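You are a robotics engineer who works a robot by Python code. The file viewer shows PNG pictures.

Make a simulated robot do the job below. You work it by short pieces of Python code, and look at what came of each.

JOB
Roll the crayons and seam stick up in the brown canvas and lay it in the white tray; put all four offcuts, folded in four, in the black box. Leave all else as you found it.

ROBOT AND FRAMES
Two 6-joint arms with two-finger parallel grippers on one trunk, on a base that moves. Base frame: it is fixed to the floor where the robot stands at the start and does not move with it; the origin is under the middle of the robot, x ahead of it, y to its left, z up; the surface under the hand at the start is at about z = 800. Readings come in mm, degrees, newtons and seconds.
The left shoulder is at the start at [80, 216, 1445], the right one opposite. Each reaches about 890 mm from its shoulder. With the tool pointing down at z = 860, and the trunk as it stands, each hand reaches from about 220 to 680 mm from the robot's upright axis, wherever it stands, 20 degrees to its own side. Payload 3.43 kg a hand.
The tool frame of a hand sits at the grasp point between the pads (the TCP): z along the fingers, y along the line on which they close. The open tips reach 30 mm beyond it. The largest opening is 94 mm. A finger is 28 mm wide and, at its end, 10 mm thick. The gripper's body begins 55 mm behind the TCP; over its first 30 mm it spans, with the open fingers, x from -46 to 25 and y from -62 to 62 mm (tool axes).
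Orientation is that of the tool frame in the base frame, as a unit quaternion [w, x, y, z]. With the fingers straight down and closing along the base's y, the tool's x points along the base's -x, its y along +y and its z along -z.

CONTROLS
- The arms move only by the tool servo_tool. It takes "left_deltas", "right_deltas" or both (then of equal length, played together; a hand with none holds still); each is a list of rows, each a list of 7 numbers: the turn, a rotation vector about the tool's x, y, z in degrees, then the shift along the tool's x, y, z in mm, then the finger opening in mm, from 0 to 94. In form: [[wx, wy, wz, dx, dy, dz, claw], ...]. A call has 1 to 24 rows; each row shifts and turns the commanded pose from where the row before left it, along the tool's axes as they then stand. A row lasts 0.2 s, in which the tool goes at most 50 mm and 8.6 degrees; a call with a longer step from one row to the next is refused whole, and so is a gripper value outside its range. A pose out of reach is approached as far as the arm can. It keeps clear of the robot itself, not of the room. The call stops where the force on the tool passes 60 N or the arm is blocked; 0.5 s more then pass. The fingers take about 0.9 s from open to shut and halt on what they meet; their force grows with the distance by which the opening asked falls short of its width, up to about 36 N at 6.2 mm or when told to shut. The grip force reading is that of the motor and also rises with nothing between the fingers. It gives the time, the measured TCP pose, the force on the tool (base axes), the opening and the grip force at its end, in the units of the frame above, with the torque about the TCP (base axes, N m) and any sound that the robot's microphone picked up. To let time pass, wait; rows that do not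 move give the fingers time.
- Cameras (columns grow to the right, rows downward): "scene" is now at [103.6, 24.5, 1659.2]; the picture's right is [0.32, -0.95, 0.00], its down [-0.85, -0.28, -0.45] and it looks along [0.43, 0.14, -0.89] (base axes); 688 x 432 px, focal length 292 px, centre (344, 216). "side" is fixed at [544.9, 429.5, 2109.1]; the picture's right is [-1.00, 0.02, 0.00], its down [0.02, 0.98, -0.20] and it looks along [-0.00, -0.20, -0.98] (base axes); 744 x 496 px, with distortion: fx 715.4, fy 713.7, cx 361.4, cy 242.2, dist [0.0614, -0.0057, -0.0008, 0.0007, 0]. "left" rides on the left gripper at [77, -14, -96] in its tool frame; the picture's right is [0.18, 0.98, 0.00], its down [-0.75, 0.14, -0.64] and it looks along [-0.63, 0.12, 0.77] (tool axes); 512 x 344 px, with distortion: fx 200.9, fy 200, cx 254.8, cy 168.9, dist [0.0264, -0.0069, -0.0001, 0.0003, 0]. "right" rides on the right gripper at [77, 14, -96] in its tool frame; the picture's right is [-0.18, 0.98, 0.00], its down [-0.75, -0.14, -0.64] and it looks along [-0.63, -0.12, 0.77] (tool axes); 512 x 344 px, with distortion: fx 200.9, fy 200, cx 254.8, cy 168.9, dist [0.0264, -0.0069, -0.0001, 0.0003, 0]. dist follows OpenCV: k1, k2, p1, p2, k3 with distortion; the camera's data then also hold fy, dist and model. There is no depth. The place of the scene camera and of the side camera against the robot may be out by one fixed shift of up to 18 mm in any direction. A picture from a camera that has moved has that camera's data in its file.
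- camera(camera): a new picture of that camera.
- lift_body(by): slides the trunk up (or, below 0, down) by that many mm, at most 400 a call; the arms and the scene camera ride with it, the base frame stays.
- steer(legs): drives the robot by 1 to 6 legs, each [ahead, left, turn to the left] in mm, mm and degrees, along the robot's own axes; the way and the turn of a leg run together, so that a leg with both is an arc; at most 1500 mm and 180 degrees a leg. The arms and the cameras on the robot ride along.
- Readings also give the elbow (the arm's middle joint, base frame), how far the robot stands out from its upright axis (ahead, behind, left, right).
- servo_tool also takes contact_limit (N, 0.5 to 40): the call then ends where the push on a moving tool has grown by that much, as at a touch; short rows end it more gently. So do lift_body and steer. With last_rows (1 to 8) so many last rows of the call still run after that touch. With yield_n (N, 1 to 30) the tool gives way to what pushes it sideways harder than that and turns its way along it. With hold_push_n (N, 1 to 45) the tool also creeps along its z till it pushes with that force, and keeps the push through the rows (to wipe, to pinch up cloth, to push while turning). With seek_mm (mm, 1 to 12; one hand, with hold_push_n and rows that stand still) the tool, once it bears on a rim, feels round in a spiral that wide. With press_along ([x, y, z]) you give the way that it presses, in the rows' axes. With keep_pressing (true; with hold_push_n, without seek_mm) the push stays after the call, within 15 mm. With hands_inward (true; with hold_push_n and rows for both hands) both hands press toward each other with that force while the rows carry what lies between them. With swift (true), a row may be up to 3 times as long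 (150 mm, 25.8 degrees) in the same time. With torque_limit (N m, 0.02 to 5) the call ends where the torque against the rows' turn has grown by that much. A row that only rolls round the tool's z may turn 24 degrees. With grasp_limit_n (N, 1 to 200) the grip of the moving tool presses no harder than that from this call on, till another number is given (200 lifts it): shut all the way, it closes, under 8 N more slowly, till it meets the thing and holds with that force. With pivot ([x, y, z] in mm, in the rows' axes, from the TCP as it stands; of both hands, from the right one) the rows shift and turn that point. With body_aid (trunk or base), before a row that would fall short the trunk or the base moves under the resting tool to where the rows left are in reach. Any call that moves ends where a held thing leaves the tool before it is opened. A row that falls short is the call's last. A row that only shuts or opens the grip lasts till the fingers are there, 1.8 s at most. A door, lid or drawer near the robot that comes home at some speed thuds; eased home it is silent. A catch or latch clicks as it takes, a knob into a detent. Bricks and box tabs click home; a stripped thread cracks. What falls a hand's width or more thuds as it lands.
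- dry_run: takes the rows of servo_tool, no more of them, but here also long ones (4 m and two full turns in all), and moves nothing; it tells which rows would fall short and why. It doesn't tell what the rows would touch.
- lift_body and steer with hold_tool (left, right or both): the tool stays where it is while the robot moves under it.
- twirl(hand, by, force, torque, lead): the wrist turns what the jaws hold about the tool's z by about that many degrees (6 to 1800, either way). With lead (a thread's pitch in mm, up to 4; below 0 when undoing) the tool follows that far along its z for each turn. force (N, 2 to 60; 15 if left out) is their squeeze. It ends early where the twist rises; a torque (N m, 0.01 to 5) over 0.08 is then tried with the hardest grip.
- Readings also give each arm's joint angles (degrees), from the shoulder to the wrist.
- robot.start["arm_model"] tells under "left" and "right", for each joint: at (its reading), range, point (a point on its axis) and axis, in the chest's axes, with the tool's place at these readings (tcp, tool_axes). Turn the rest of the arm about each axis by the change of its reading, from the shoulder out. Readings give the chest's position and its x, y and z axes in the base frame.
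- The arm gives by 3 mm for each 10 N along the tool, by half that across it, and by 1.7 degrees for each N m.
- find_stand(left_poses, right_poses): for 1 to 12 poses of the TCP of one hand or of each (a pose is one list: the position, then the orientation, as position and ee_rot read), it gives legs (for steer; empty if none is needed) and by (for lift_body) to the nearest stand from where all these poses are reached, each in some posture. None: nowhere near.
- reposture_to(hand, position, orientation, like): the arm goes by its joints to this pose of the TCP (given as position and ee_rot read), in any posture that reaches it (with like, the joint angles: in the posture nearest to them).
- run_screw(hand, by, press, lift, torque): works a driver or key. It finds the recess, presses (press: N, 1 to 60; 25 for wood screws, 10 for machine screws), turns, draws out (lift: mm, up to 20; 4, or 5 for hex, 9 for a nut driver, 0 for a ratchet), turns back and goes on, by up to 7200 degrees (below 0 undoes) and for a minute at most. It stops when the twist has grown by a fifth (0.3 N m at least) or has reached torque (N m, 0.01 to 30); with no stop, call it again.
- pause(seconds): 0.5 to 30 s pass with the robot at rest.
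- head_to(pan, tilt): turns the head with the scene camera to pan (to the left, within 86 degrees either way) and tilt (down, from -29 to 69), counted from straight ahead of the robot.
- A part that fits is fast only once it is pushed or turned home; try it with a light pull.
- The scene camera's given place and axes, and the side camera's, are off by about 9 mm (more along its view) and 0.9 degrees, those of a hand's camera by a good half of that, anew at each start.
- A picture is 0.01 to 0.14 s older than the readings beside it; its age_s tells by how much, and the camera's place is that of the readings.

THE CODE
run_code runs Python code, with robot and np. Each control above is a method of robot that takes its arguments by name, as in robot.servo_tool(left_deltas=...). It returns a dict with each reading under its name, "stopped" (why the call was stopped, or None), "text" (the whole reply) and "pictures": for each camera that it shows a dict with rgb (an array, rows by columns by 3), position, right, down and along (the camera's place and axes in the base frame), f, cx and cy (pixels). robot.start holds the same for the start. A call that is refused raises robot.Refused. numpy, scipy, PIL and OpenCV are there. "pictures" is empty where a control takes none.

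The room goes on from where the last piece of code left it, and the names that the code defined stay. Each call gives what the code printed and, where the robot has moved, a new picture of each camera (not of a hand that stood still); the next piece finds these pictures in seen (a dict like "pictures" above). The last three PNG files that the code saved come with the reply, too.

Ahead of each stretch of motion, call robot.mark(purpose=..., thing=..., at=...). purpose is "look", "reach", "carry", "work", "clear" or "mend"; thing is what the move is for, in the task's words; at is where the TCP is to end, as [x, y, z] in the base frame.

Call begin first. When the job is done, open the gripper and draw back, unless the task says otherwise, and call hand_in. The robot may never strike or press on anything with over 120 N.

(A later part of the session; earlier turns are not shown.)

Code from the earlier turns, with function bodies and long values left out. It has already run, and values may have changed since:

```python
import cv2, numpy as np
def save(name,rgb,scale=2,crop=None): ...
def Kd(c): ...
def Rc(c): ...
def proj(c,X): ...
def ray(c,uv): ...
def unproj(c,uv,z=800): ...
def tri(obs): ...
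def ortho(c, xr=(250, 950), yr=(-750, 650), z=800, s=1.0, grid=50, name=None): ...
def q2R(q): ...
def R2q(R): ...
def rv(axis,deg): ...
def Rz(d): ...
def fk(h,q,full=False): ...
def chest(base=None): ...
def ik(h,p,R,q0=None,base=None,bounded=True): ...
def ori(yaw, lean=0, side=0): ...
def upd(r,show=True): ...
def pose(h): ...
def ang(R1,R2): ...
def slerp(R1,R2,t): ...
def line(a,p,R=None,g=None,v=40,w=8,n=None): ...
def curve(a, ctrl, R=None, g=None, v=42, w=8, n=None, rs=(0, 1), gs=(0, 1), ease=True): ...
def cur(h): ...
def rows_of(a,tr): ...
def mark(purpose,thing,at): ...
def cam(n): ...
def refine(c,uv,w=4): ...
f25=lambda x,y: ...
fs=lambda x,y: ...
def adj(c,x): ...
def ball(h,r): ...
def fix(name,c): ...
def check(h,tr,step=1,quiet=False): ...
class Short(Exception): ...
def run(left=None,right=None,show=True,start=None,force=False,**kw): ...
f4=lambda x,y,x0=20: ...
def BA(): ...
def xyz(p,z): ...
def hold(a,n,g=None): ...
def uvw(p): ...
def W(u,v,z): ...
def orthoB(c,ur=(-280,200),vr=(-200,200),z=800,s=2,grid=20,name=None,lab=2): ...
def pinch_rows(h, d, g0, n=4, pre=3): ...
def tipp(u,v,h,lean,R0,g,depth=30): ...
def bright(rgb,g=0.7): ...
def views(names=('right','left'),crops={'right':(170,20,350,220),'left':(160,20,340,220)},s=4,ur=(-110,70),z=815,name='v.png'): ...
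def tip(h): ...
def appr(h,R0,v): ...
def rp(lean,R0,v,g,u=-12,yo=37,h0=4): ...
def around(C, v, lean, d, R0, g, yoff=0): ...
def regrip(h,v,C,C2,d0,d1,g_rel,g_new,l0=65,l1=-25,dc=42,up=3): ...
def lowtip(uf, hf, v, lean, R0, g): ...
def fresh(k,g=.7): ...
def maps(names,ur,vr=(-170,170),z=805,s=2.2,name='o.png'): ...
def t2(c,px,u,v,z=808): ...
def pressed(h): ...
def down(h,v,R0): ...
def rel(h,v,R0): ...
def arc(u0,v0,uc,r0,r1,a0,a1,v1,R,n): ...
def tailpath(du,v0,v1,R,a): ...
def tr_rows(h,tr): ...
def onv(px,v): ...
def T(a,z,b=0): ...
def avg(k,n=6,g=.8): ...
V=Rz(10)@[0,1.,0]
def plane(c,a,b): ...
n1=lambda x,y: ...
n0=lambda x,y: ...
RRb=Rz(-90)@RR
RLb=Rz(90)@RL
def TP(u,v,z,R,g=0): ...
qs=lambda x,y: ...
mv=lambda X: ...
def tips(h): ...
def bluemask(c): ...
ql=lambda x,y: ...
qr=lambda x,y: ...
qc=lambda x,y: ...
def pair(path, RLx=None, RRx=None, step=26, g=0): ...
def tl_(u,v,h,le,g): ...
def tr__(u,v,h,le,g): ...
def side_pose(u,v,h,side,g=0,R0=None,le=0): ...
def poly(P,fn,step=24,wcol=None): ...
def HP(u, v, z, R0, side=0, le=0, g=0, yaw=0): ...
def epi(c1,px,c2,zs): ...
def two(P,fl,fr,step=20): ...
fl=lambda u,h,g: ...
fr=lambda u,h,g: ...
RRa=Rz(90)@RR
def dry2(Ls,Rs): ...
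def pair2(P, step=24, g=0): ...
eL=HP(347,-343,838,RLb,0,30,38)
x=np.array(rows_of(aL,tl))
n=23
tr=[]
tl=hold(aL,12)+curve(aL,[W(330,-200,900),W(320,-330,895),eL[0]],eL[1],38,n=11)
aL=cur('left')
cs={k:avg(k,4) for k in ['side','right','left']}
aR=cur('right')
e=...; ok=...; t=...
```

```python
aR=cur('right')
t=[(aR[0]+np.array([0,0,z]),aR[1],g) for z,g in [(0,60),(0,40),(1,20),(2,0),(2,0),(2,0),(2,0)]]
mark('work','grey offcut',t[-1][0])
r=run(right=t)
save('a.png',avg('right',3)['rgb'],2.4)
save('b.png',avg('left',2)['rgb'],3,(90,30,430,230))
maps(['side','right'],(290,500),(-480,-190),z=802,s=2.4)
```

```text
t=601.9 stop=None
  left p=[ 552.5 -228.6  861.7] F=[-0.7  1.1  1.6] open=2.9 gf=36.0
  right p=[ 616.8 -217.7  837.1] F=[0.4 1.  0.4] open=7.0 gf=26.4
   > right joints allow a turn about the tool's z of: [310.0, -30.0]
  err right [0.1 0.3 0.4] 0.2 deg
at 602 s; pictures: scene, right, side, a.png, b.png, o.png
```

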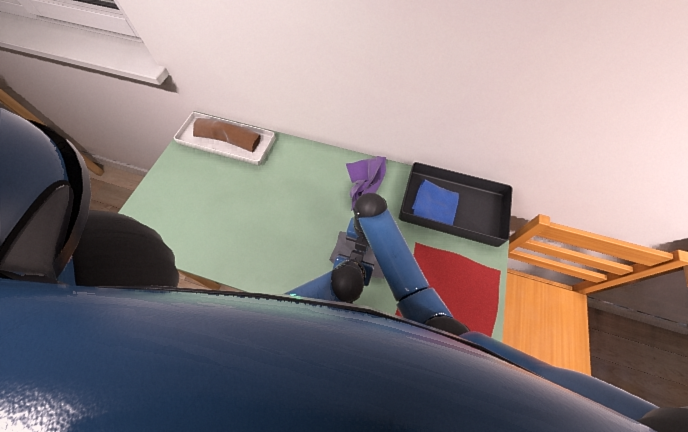

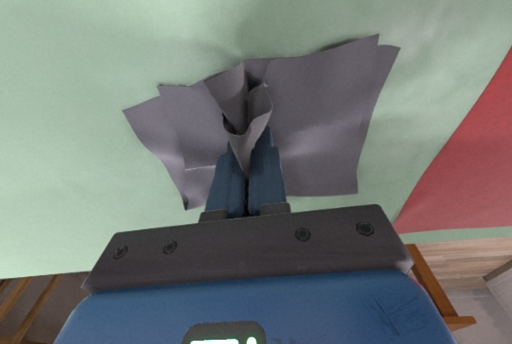

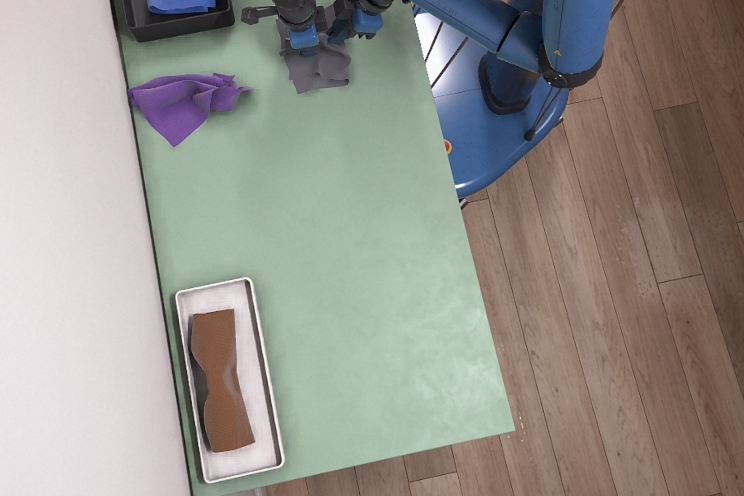

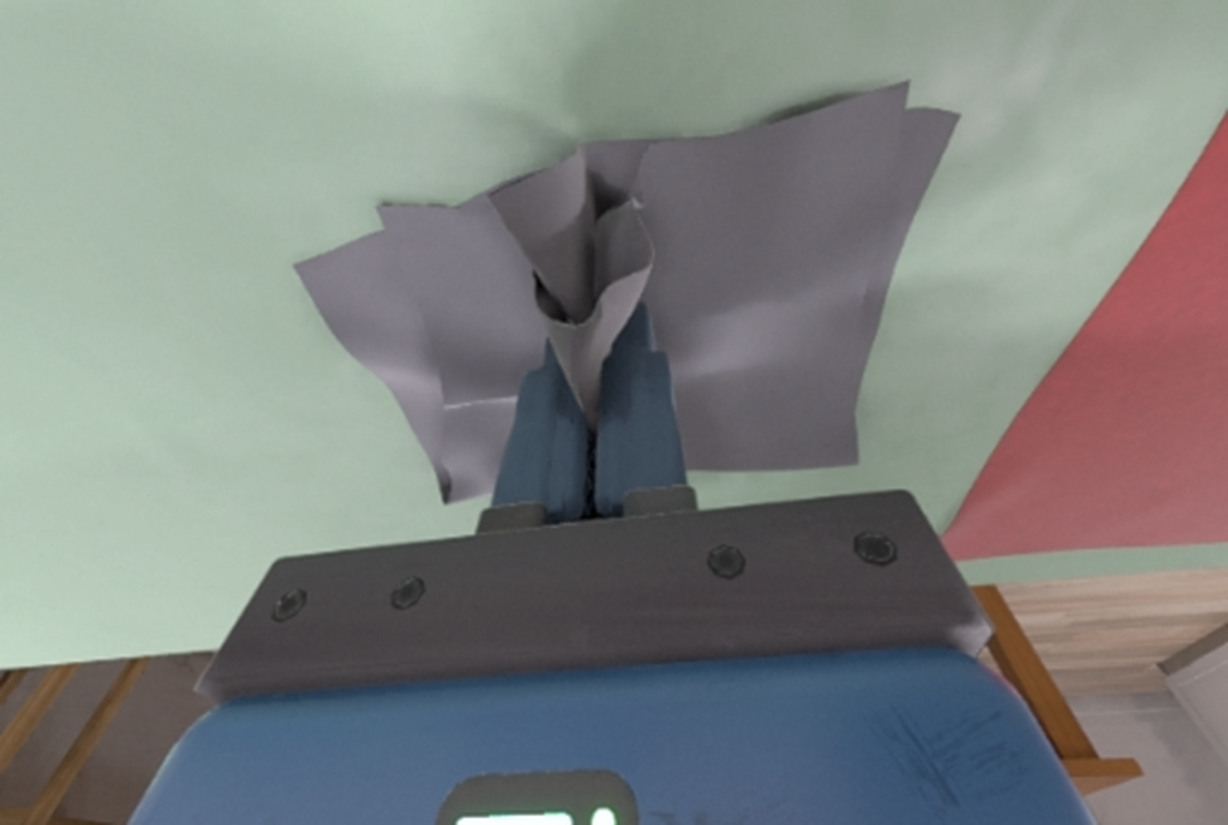

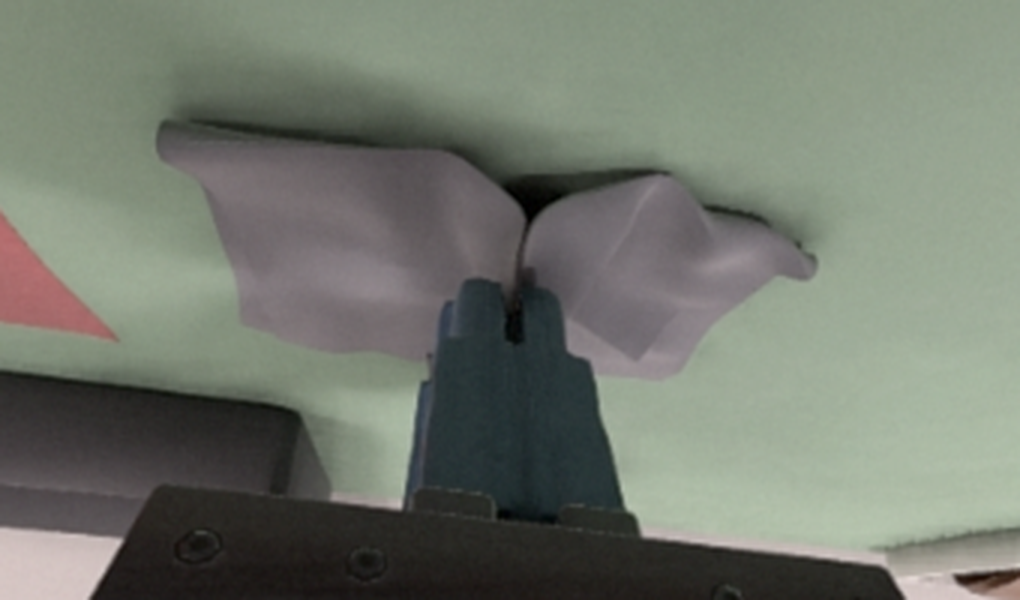

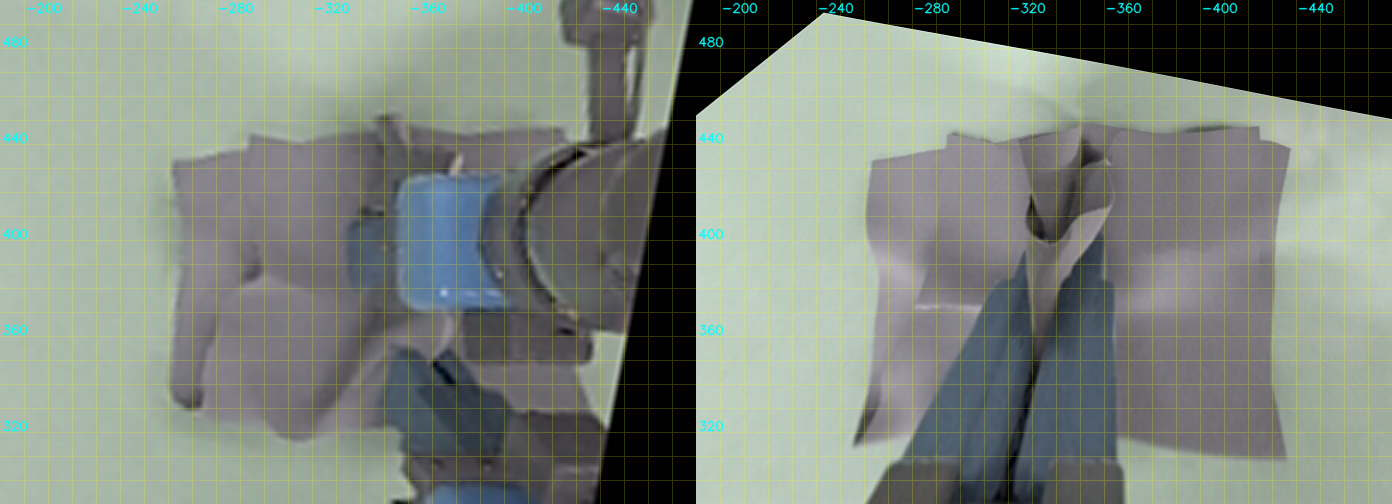

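```python
aR=cur('right')
e=HP(394,-346,803.2,RRa,0,-3,0)
mark('mend','grey offcut',e[0])
run(right=[(e[0],e[1],9)],show=False)
p,R,_=cur('right');t=[(p,R,9)]*3
gs=[17,25,33,41,41,41]
for i,g in enumerate(gs): t.append((p+V*9*np.clip(i/4,0,1),R,g))
r=run(right=t,hold_push_n=4)
print(tip('right'))
save('a.png',avg('right',3)['rgb'],2.4)
maps(['side','right'],(290,500),(-480,-190),z=802,s=2.4)
```

```text
t=605.4 stop=None
  left p=[ 552.4 -228.6  861.6] F=[-0.5  1.4  1.1] open=2.9 gf=35.8
  right p=[ 615.1 -210.5  832.3] F=[ 0.8 -0.5  1.6] open=41.4 gf=0.0
   > right joints allow a turn about the tool's z of: [310.0, -30.0]
  err right [-0.1 -1.6 -1.2] 0.3 deg
[ 393.9 -338.5    2.3]
at 606 s; pictures: scene, right, side, a.png, o.png
```

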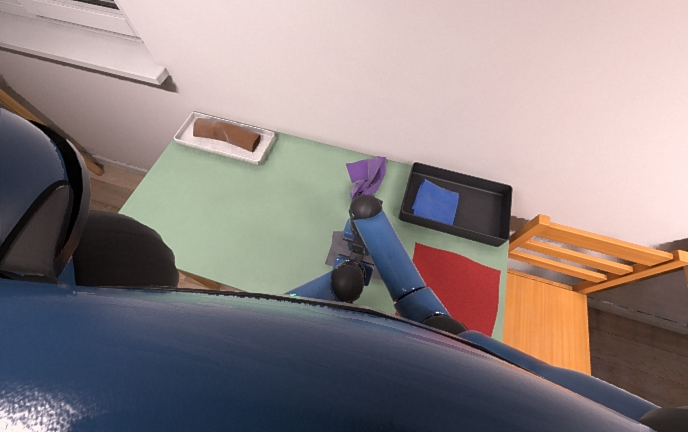

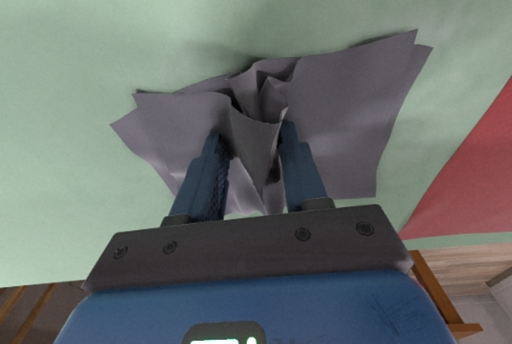

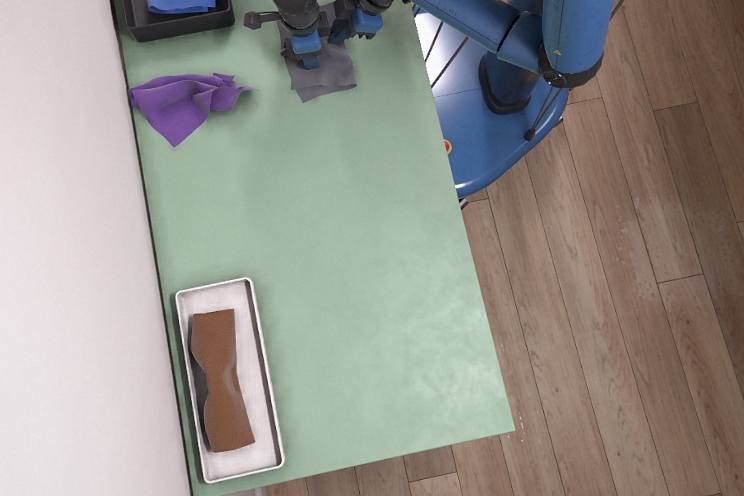

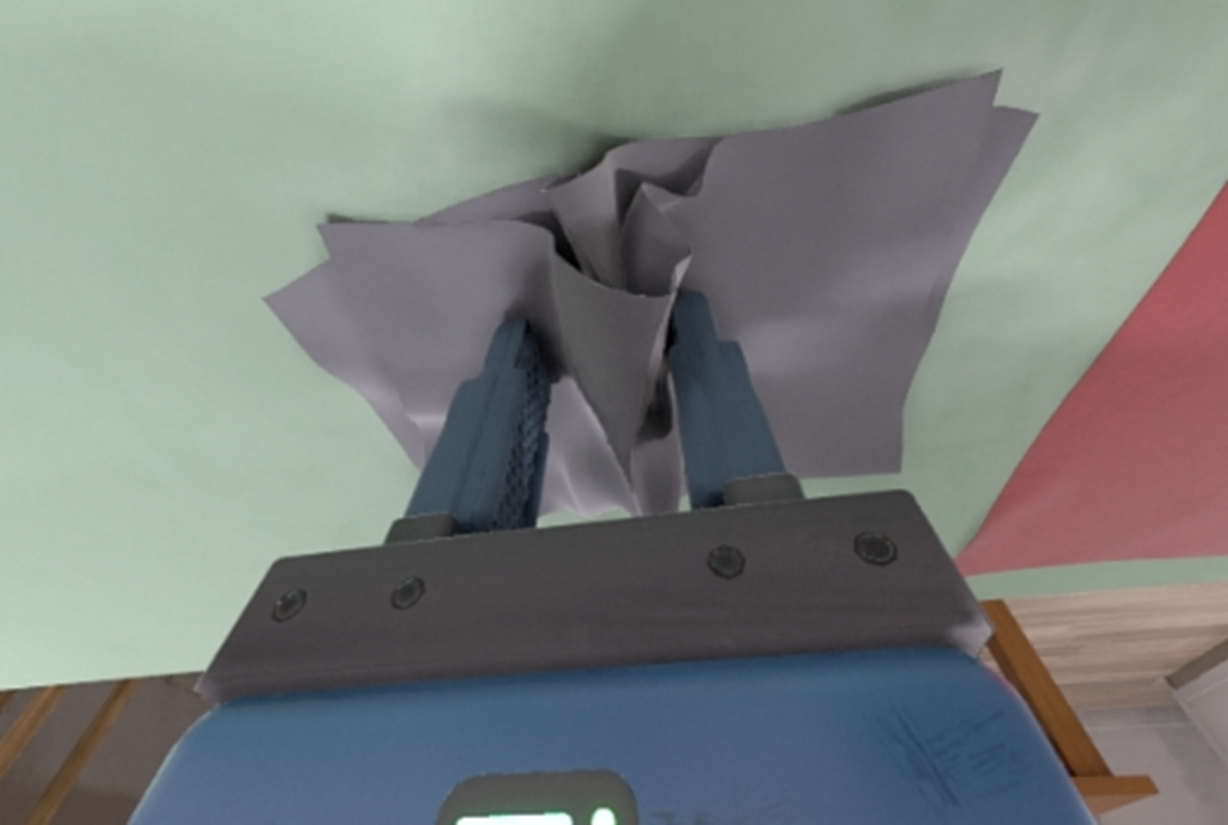

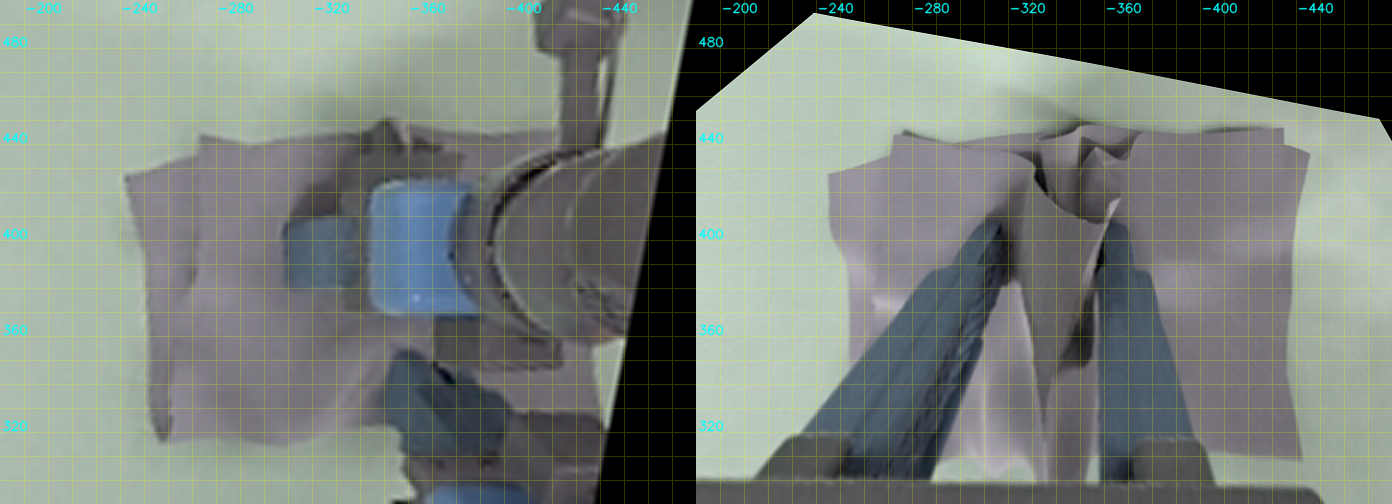

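```python
aR=pressed('right')
e=HP(417,-269.5,803.5,RRa,2,-1,32)
t=[HP(394,-339,815,RRa,0,-3,46),HP(398,-339,845,RRa,0,-4,46),HP(408,-333,870,RRa,0,-4,44),HP(417,-305,872,RRa,0,-3,38),HP(418,-278,855,RRa,1,-2,32),HP(417,-270,830,RRa,2,-1,32),HP(417,-269.5,812,RRa,2,-1,32)]
d=robot.dry_run(right_deltas=rows_of(cur('right'),t+[e,HP(415,-255,803,RRa,2,-1,5)]))['text'];print(check('right',t+[e]),d)
if 'short' not in d:
    mark('mend','grey offcut',e[0])
    r=run(right=t,start={'right':aR})
    save('a.png',avg('right',3)['rgb'],2.4)
    maps(['right'],(290,500),(-480,-190),z=802,s=3)
```

```text
check right n 8 err 0.0 jump 8 end [ -46.3   25.5   57.3   -0.7  -84.9 -133.5] J6min -103 J4min 57
8.383247212467237e-11 every row is in reach
t=607.5 stop=None
  left p=[ 552.5 -228.5  861.7] F=[-0.7  1.1  1.5] open=2.9 gf=35.7
  right p=[ 624.4 -137.4  841.8] F=[ 0.5 -0.6  0.3] open=32.3 gf=0.1
   > right joints allow a turn about the tool's z of: [300.0, -30.0]
  err right [-0.4  0.5 -0.2] 0.2 deg
at 607 s; pictures: scene, right, side, a.png, o.png
```

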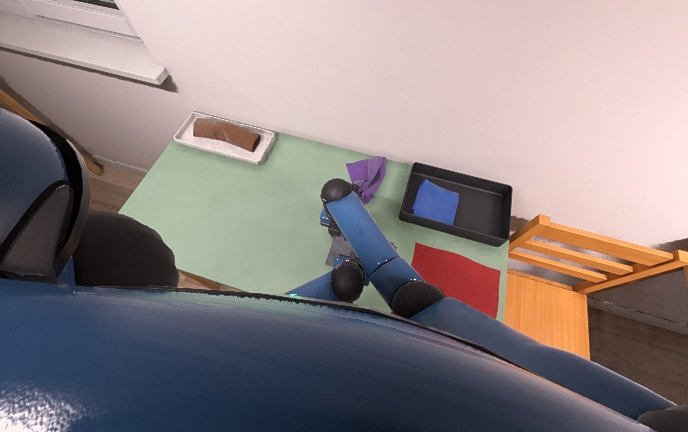

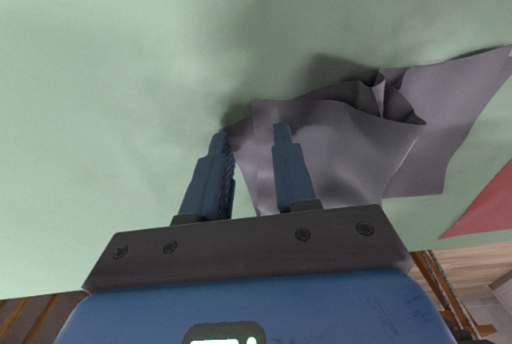

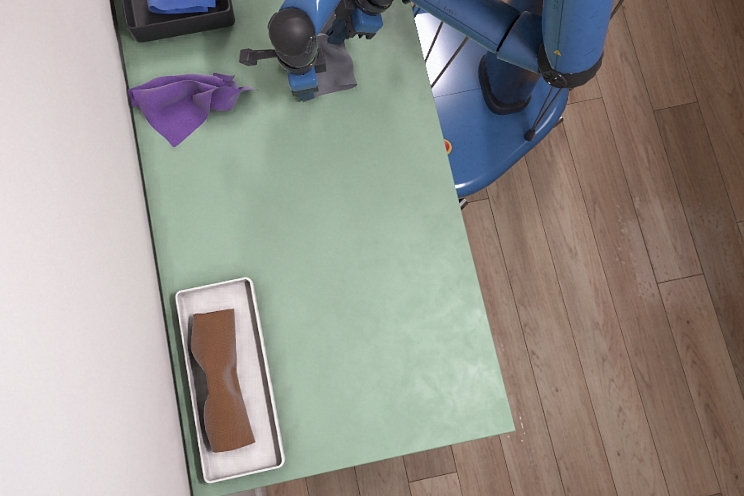

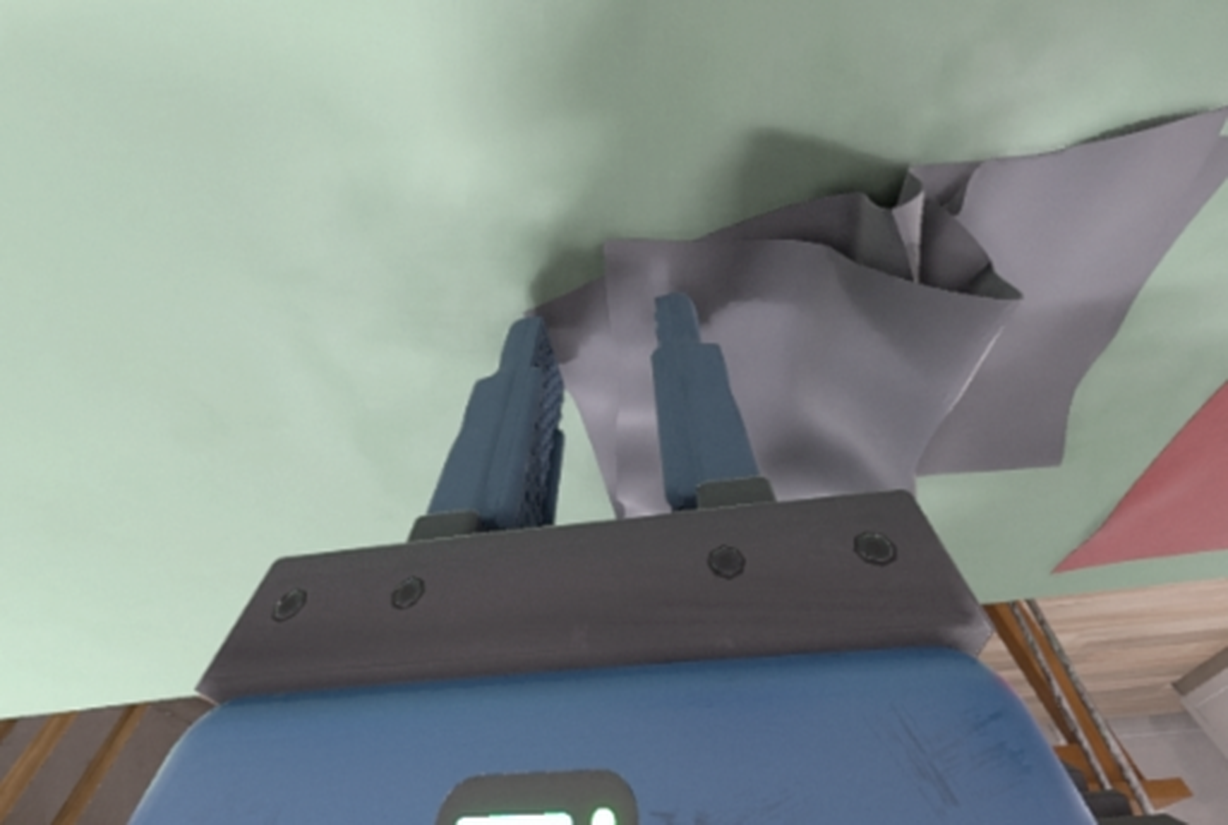

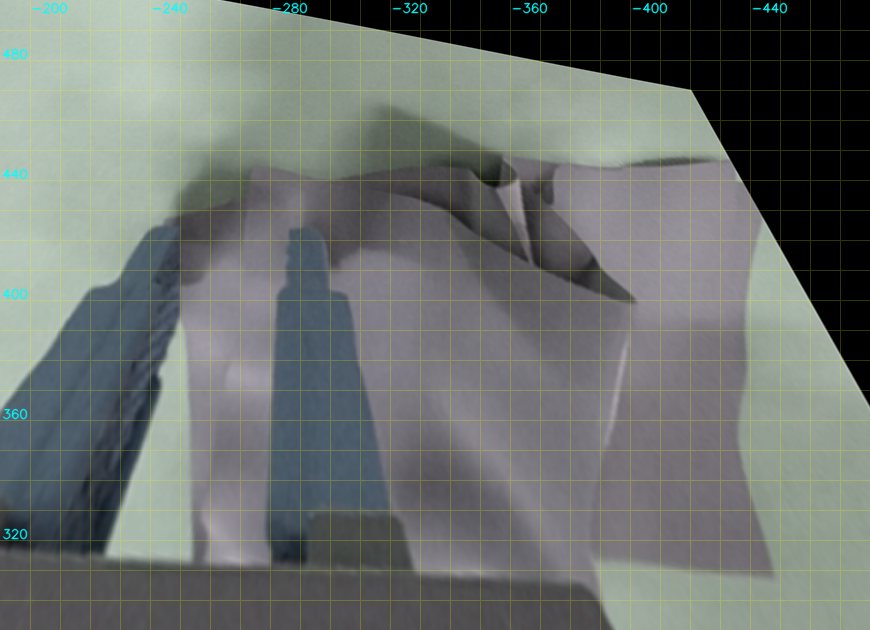

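```python
mark('mend','grey offcut',e[0])
run(right=[e],show=False)
p,R,_=cur('right');t=[(p,R,32)]*3
gs=[26,20,14,8,8,8]
for i,g in enumerate(gs): t.append((p+V*12.5*np.clip(i/4,0,1),R,g))
r=run(right=t,hold_push_n=5)
q=tip('right');print(q)
t=[HP(q[0],q[1],808,RRa,2,-1,11),HP(q[0],q[1],825,RRa,2,-1,14)]
t+=curve(t[-1],[W(418,-268,900),W(420,-320,915),HP(415,-345,868,RRa,0,-4,56)[0]],HP(415,-345,868,RRa,0,-4,56)[1],56,n=6)
d=robot.dry_run(right_deltas=rows_of(cur('right'),t))['text'];print(check('right',t),d)
if 'short' not in d:
    mark('reach','grey offcut',t[-1][0])
    r=run(right=t,start={'right':pressed('right')})
    cs={k:avg(k,4) for k in ['side','right','left']}
    save('a.png',cs['right']['rgb'],4,(120,60,400,230))
    maps(['side','right'],(290,500),(-480,-190),z=802,s=2.4)
```

```text
t=610.2 stop=None
  left p=[ 552.2 -228.9  861.9] F=[-0.6  1.1  1.5] open=2.9 gf=35.5
  right p=[ 623.  -126.1  831.4] F=[ 3.5 -3.2  5.9] open=8.2 gf=0.1
   > right joints allow a turn about the tool's z of: [300.0, -40.0]
  err right [-0.3 -0.5 -1.8] 0.4 deg
[ 417.4 -257.5    1.4]
check right n 8 err 0.0 jump 6 end [ -37.9   15.4   84.     2.5 -102.6 -141.4] J6min -103 J4min 55
8.008189533087822e-10 every row is in reach
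t=612.4 stop=None
  left p=[ 552.4 -228.6  861.8] F=[-0.6  0.6  1. ] open=2.9 gf=35.8
  right p=[ 637.6 -212.5  898.6] F=[1.  1.5 1.6] open=56.0 gf=0.0
   > right joints allow a turn about the tool's z of: [310.0, -30.0]
  err right [-0.1  0.8  0.7] 0.3 deg
at 612 s; pictures: scene, right, side, a.png, o.png
```

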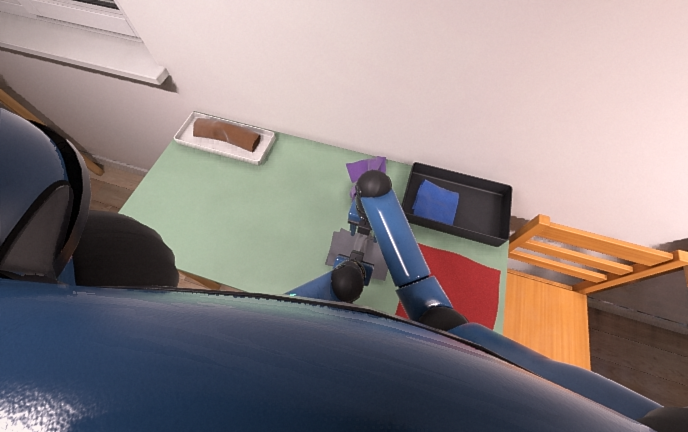

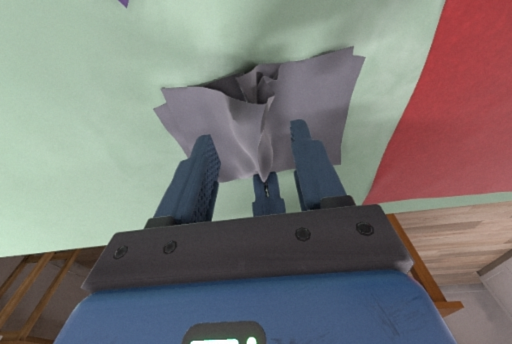

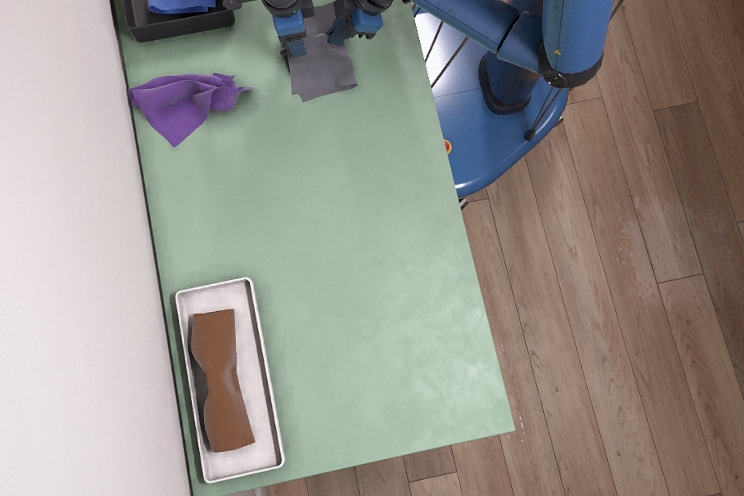

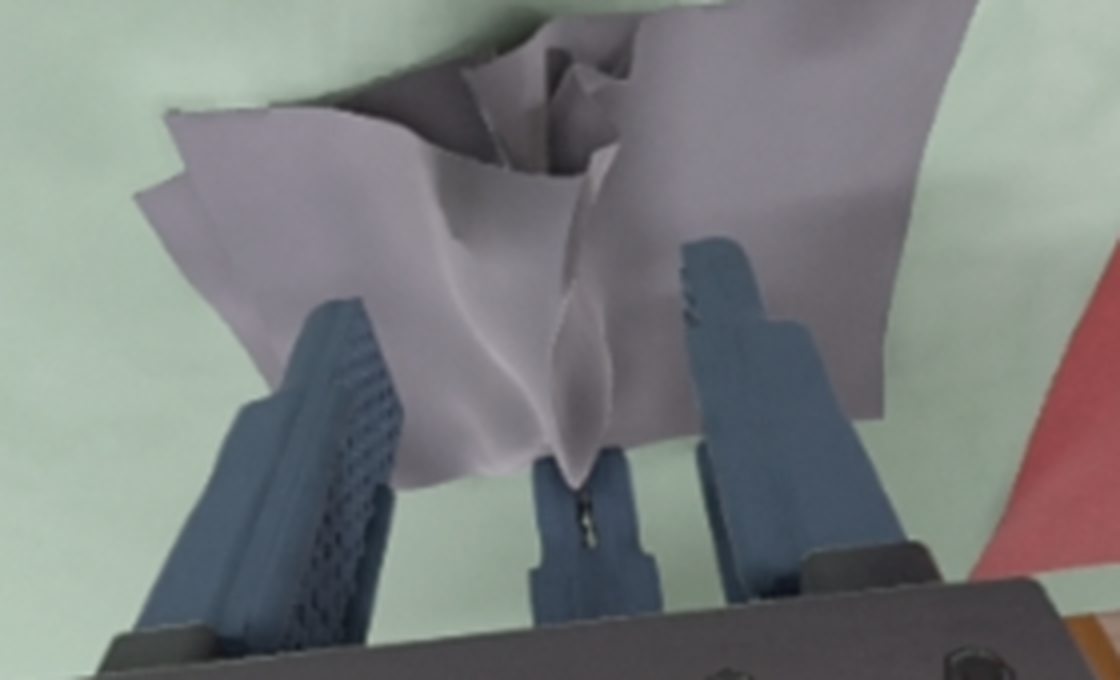

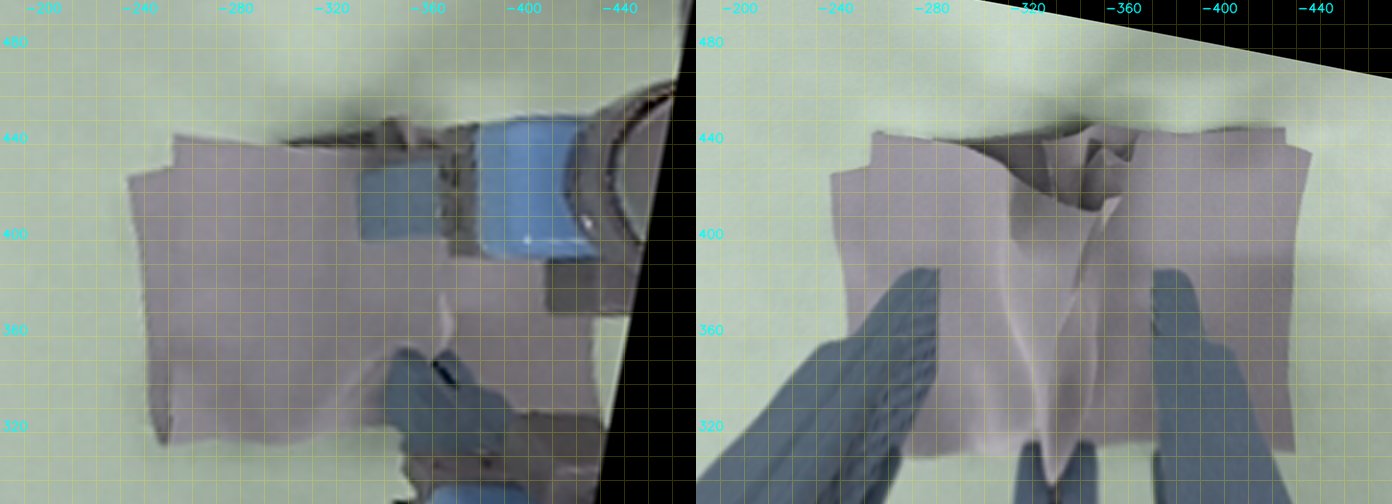

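```python
aR=cur('right')
e=HP(393,-343,803.5,RRa,0,-3,56)
t=curve(aR,[HP(394,-343,850,RRa,0,-3,56)[0],e[0]],e[1],56,n=5)
d=robot.dry_run(right_deltas=rows_of(aR,t))['text'];print(d)
if 'short' not in d:
    mark('reach','grey offcut',e[0])
    run(right=t,show=False)
    p,R,_=cur('right');t=[(p,R,56)]*4+[(p,R,g) for g in (42,28,14,0,0,0)]
    mark('work','grey offcut',e[0])
    r=run(right=t,hold_push_n=5)
    print(tip('right'))
    save('a.png',avg('right',3)['rgb'],2.4)
    maps(['side','right'],(290,500),(-480,-190),z=802,s=2.4)
```

```text
every row is in reach
t=626.9 stop=None
  left p=[ 552.2 -228.7  861.9] F=[-0.7  0.7  1. ] open=2.9 gf=35.6
  right p=[ 614.6 -215.2  832.1] F=[0.7 0.5 5.1] open=7.2 gf=13.6
   > right joints allow a turn about the tool's z of: [310.0, -30.0]
  err right [-0.7  0.  -0.9] 0.7 deg
[ 392.7 -342.7    2.1]
at 627 s; pictures: scene, right, side, a.png, o.png
```

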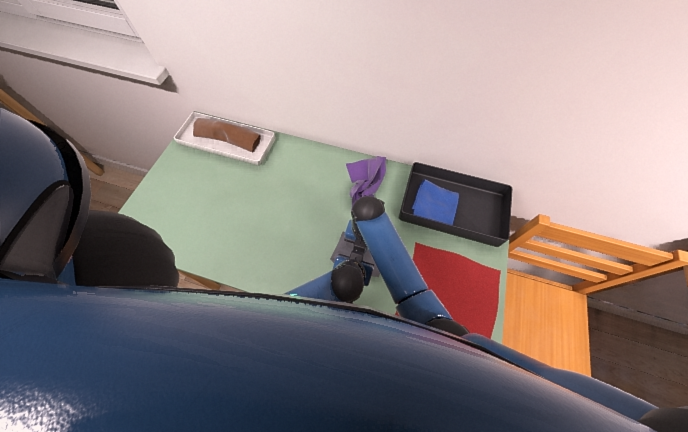

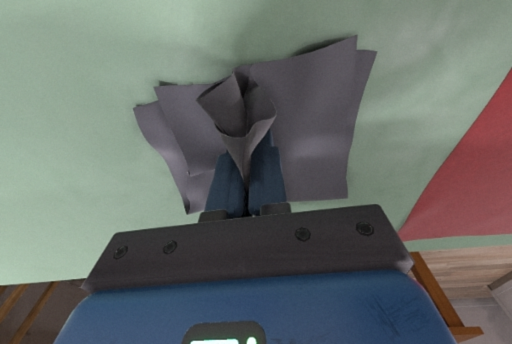

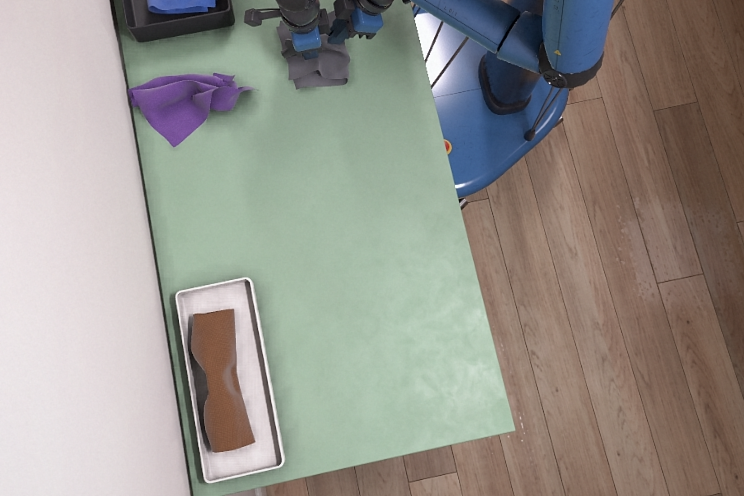

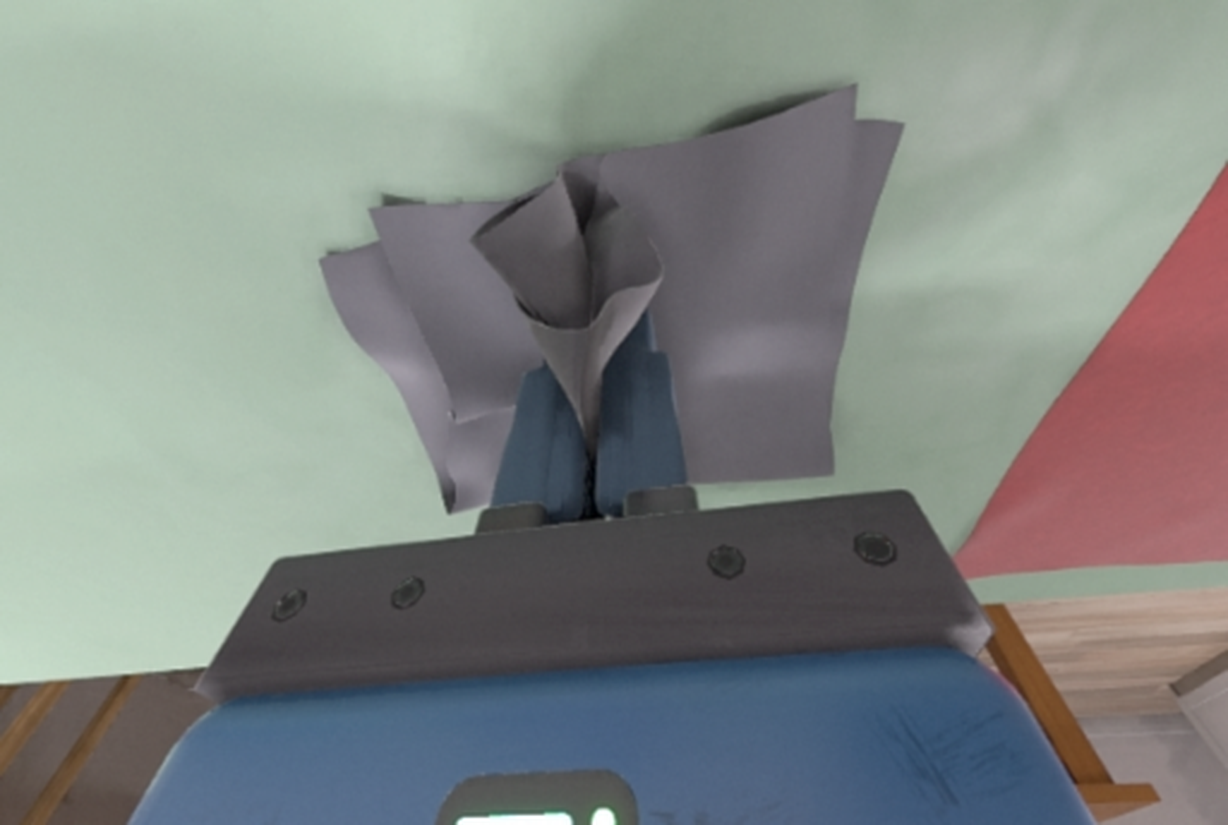

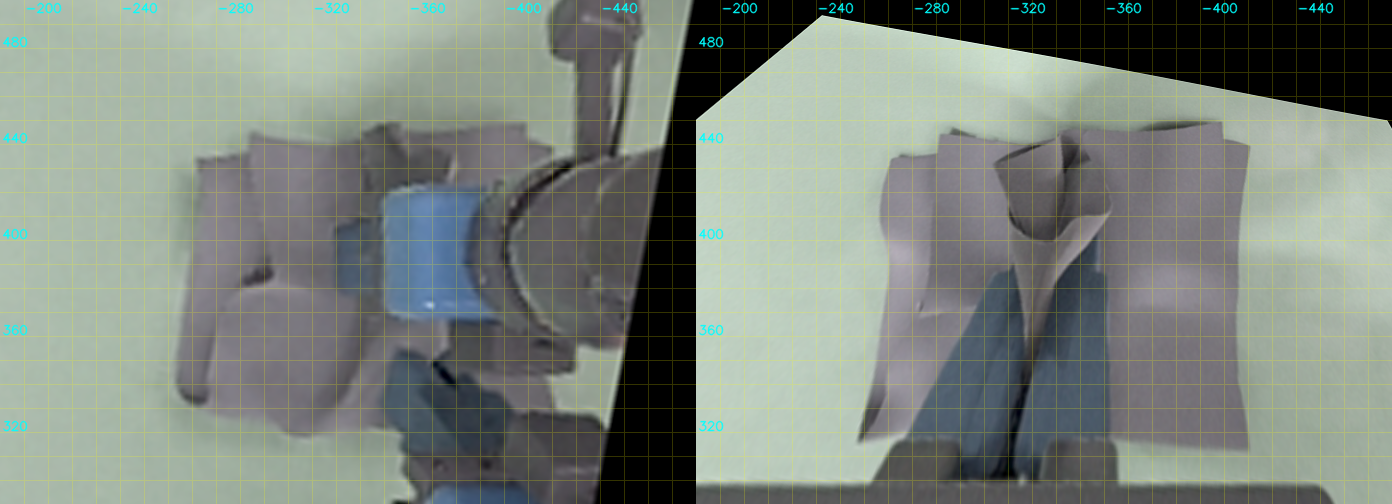

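```python
aL=cur('left');aR=pressed('right')
tl=line(aL,aL[0]+np.array([0,0,44]),n=4);tr=line(aR,pose('right')[0]+np.array([0,0,42]),None,0,n=4)
mark('work','grey offcut',tr[-1][0])
r=run(left=tl,right=tr,start={'right':aR})
save('a.png',avg('right',3)['rgb'],2.4)
save('b.png',avg('left',2)['rgb'],3,(90,0,430,230))
save('c.png',avg('side',3)['rgb'],8,(255,0,385,110))
```

```text
t=628.1 stop=None
  left p=[ 552.1 -228.4  906. ] F=[-1.3  1.   0.4] open=2.9 gf=36.3
  right p=[ 614.5 -215.8  873.8] F=[ 1.2  1.1 -1.3] open=7.2 gf=13.0
   > left joints allow a turn about the tool's z of: [170.0, -80.0]
   > right joints allow a turn about the tool's z of: [310.0, -30.0]
  err left [-0.1  0.3  0.1] 0.0 deg
  err right [-0.1 -0.6 -0.3] 0.1 deg
at 628 s; pictures: scene, right, left, side, a.png, b.png, c.png
```

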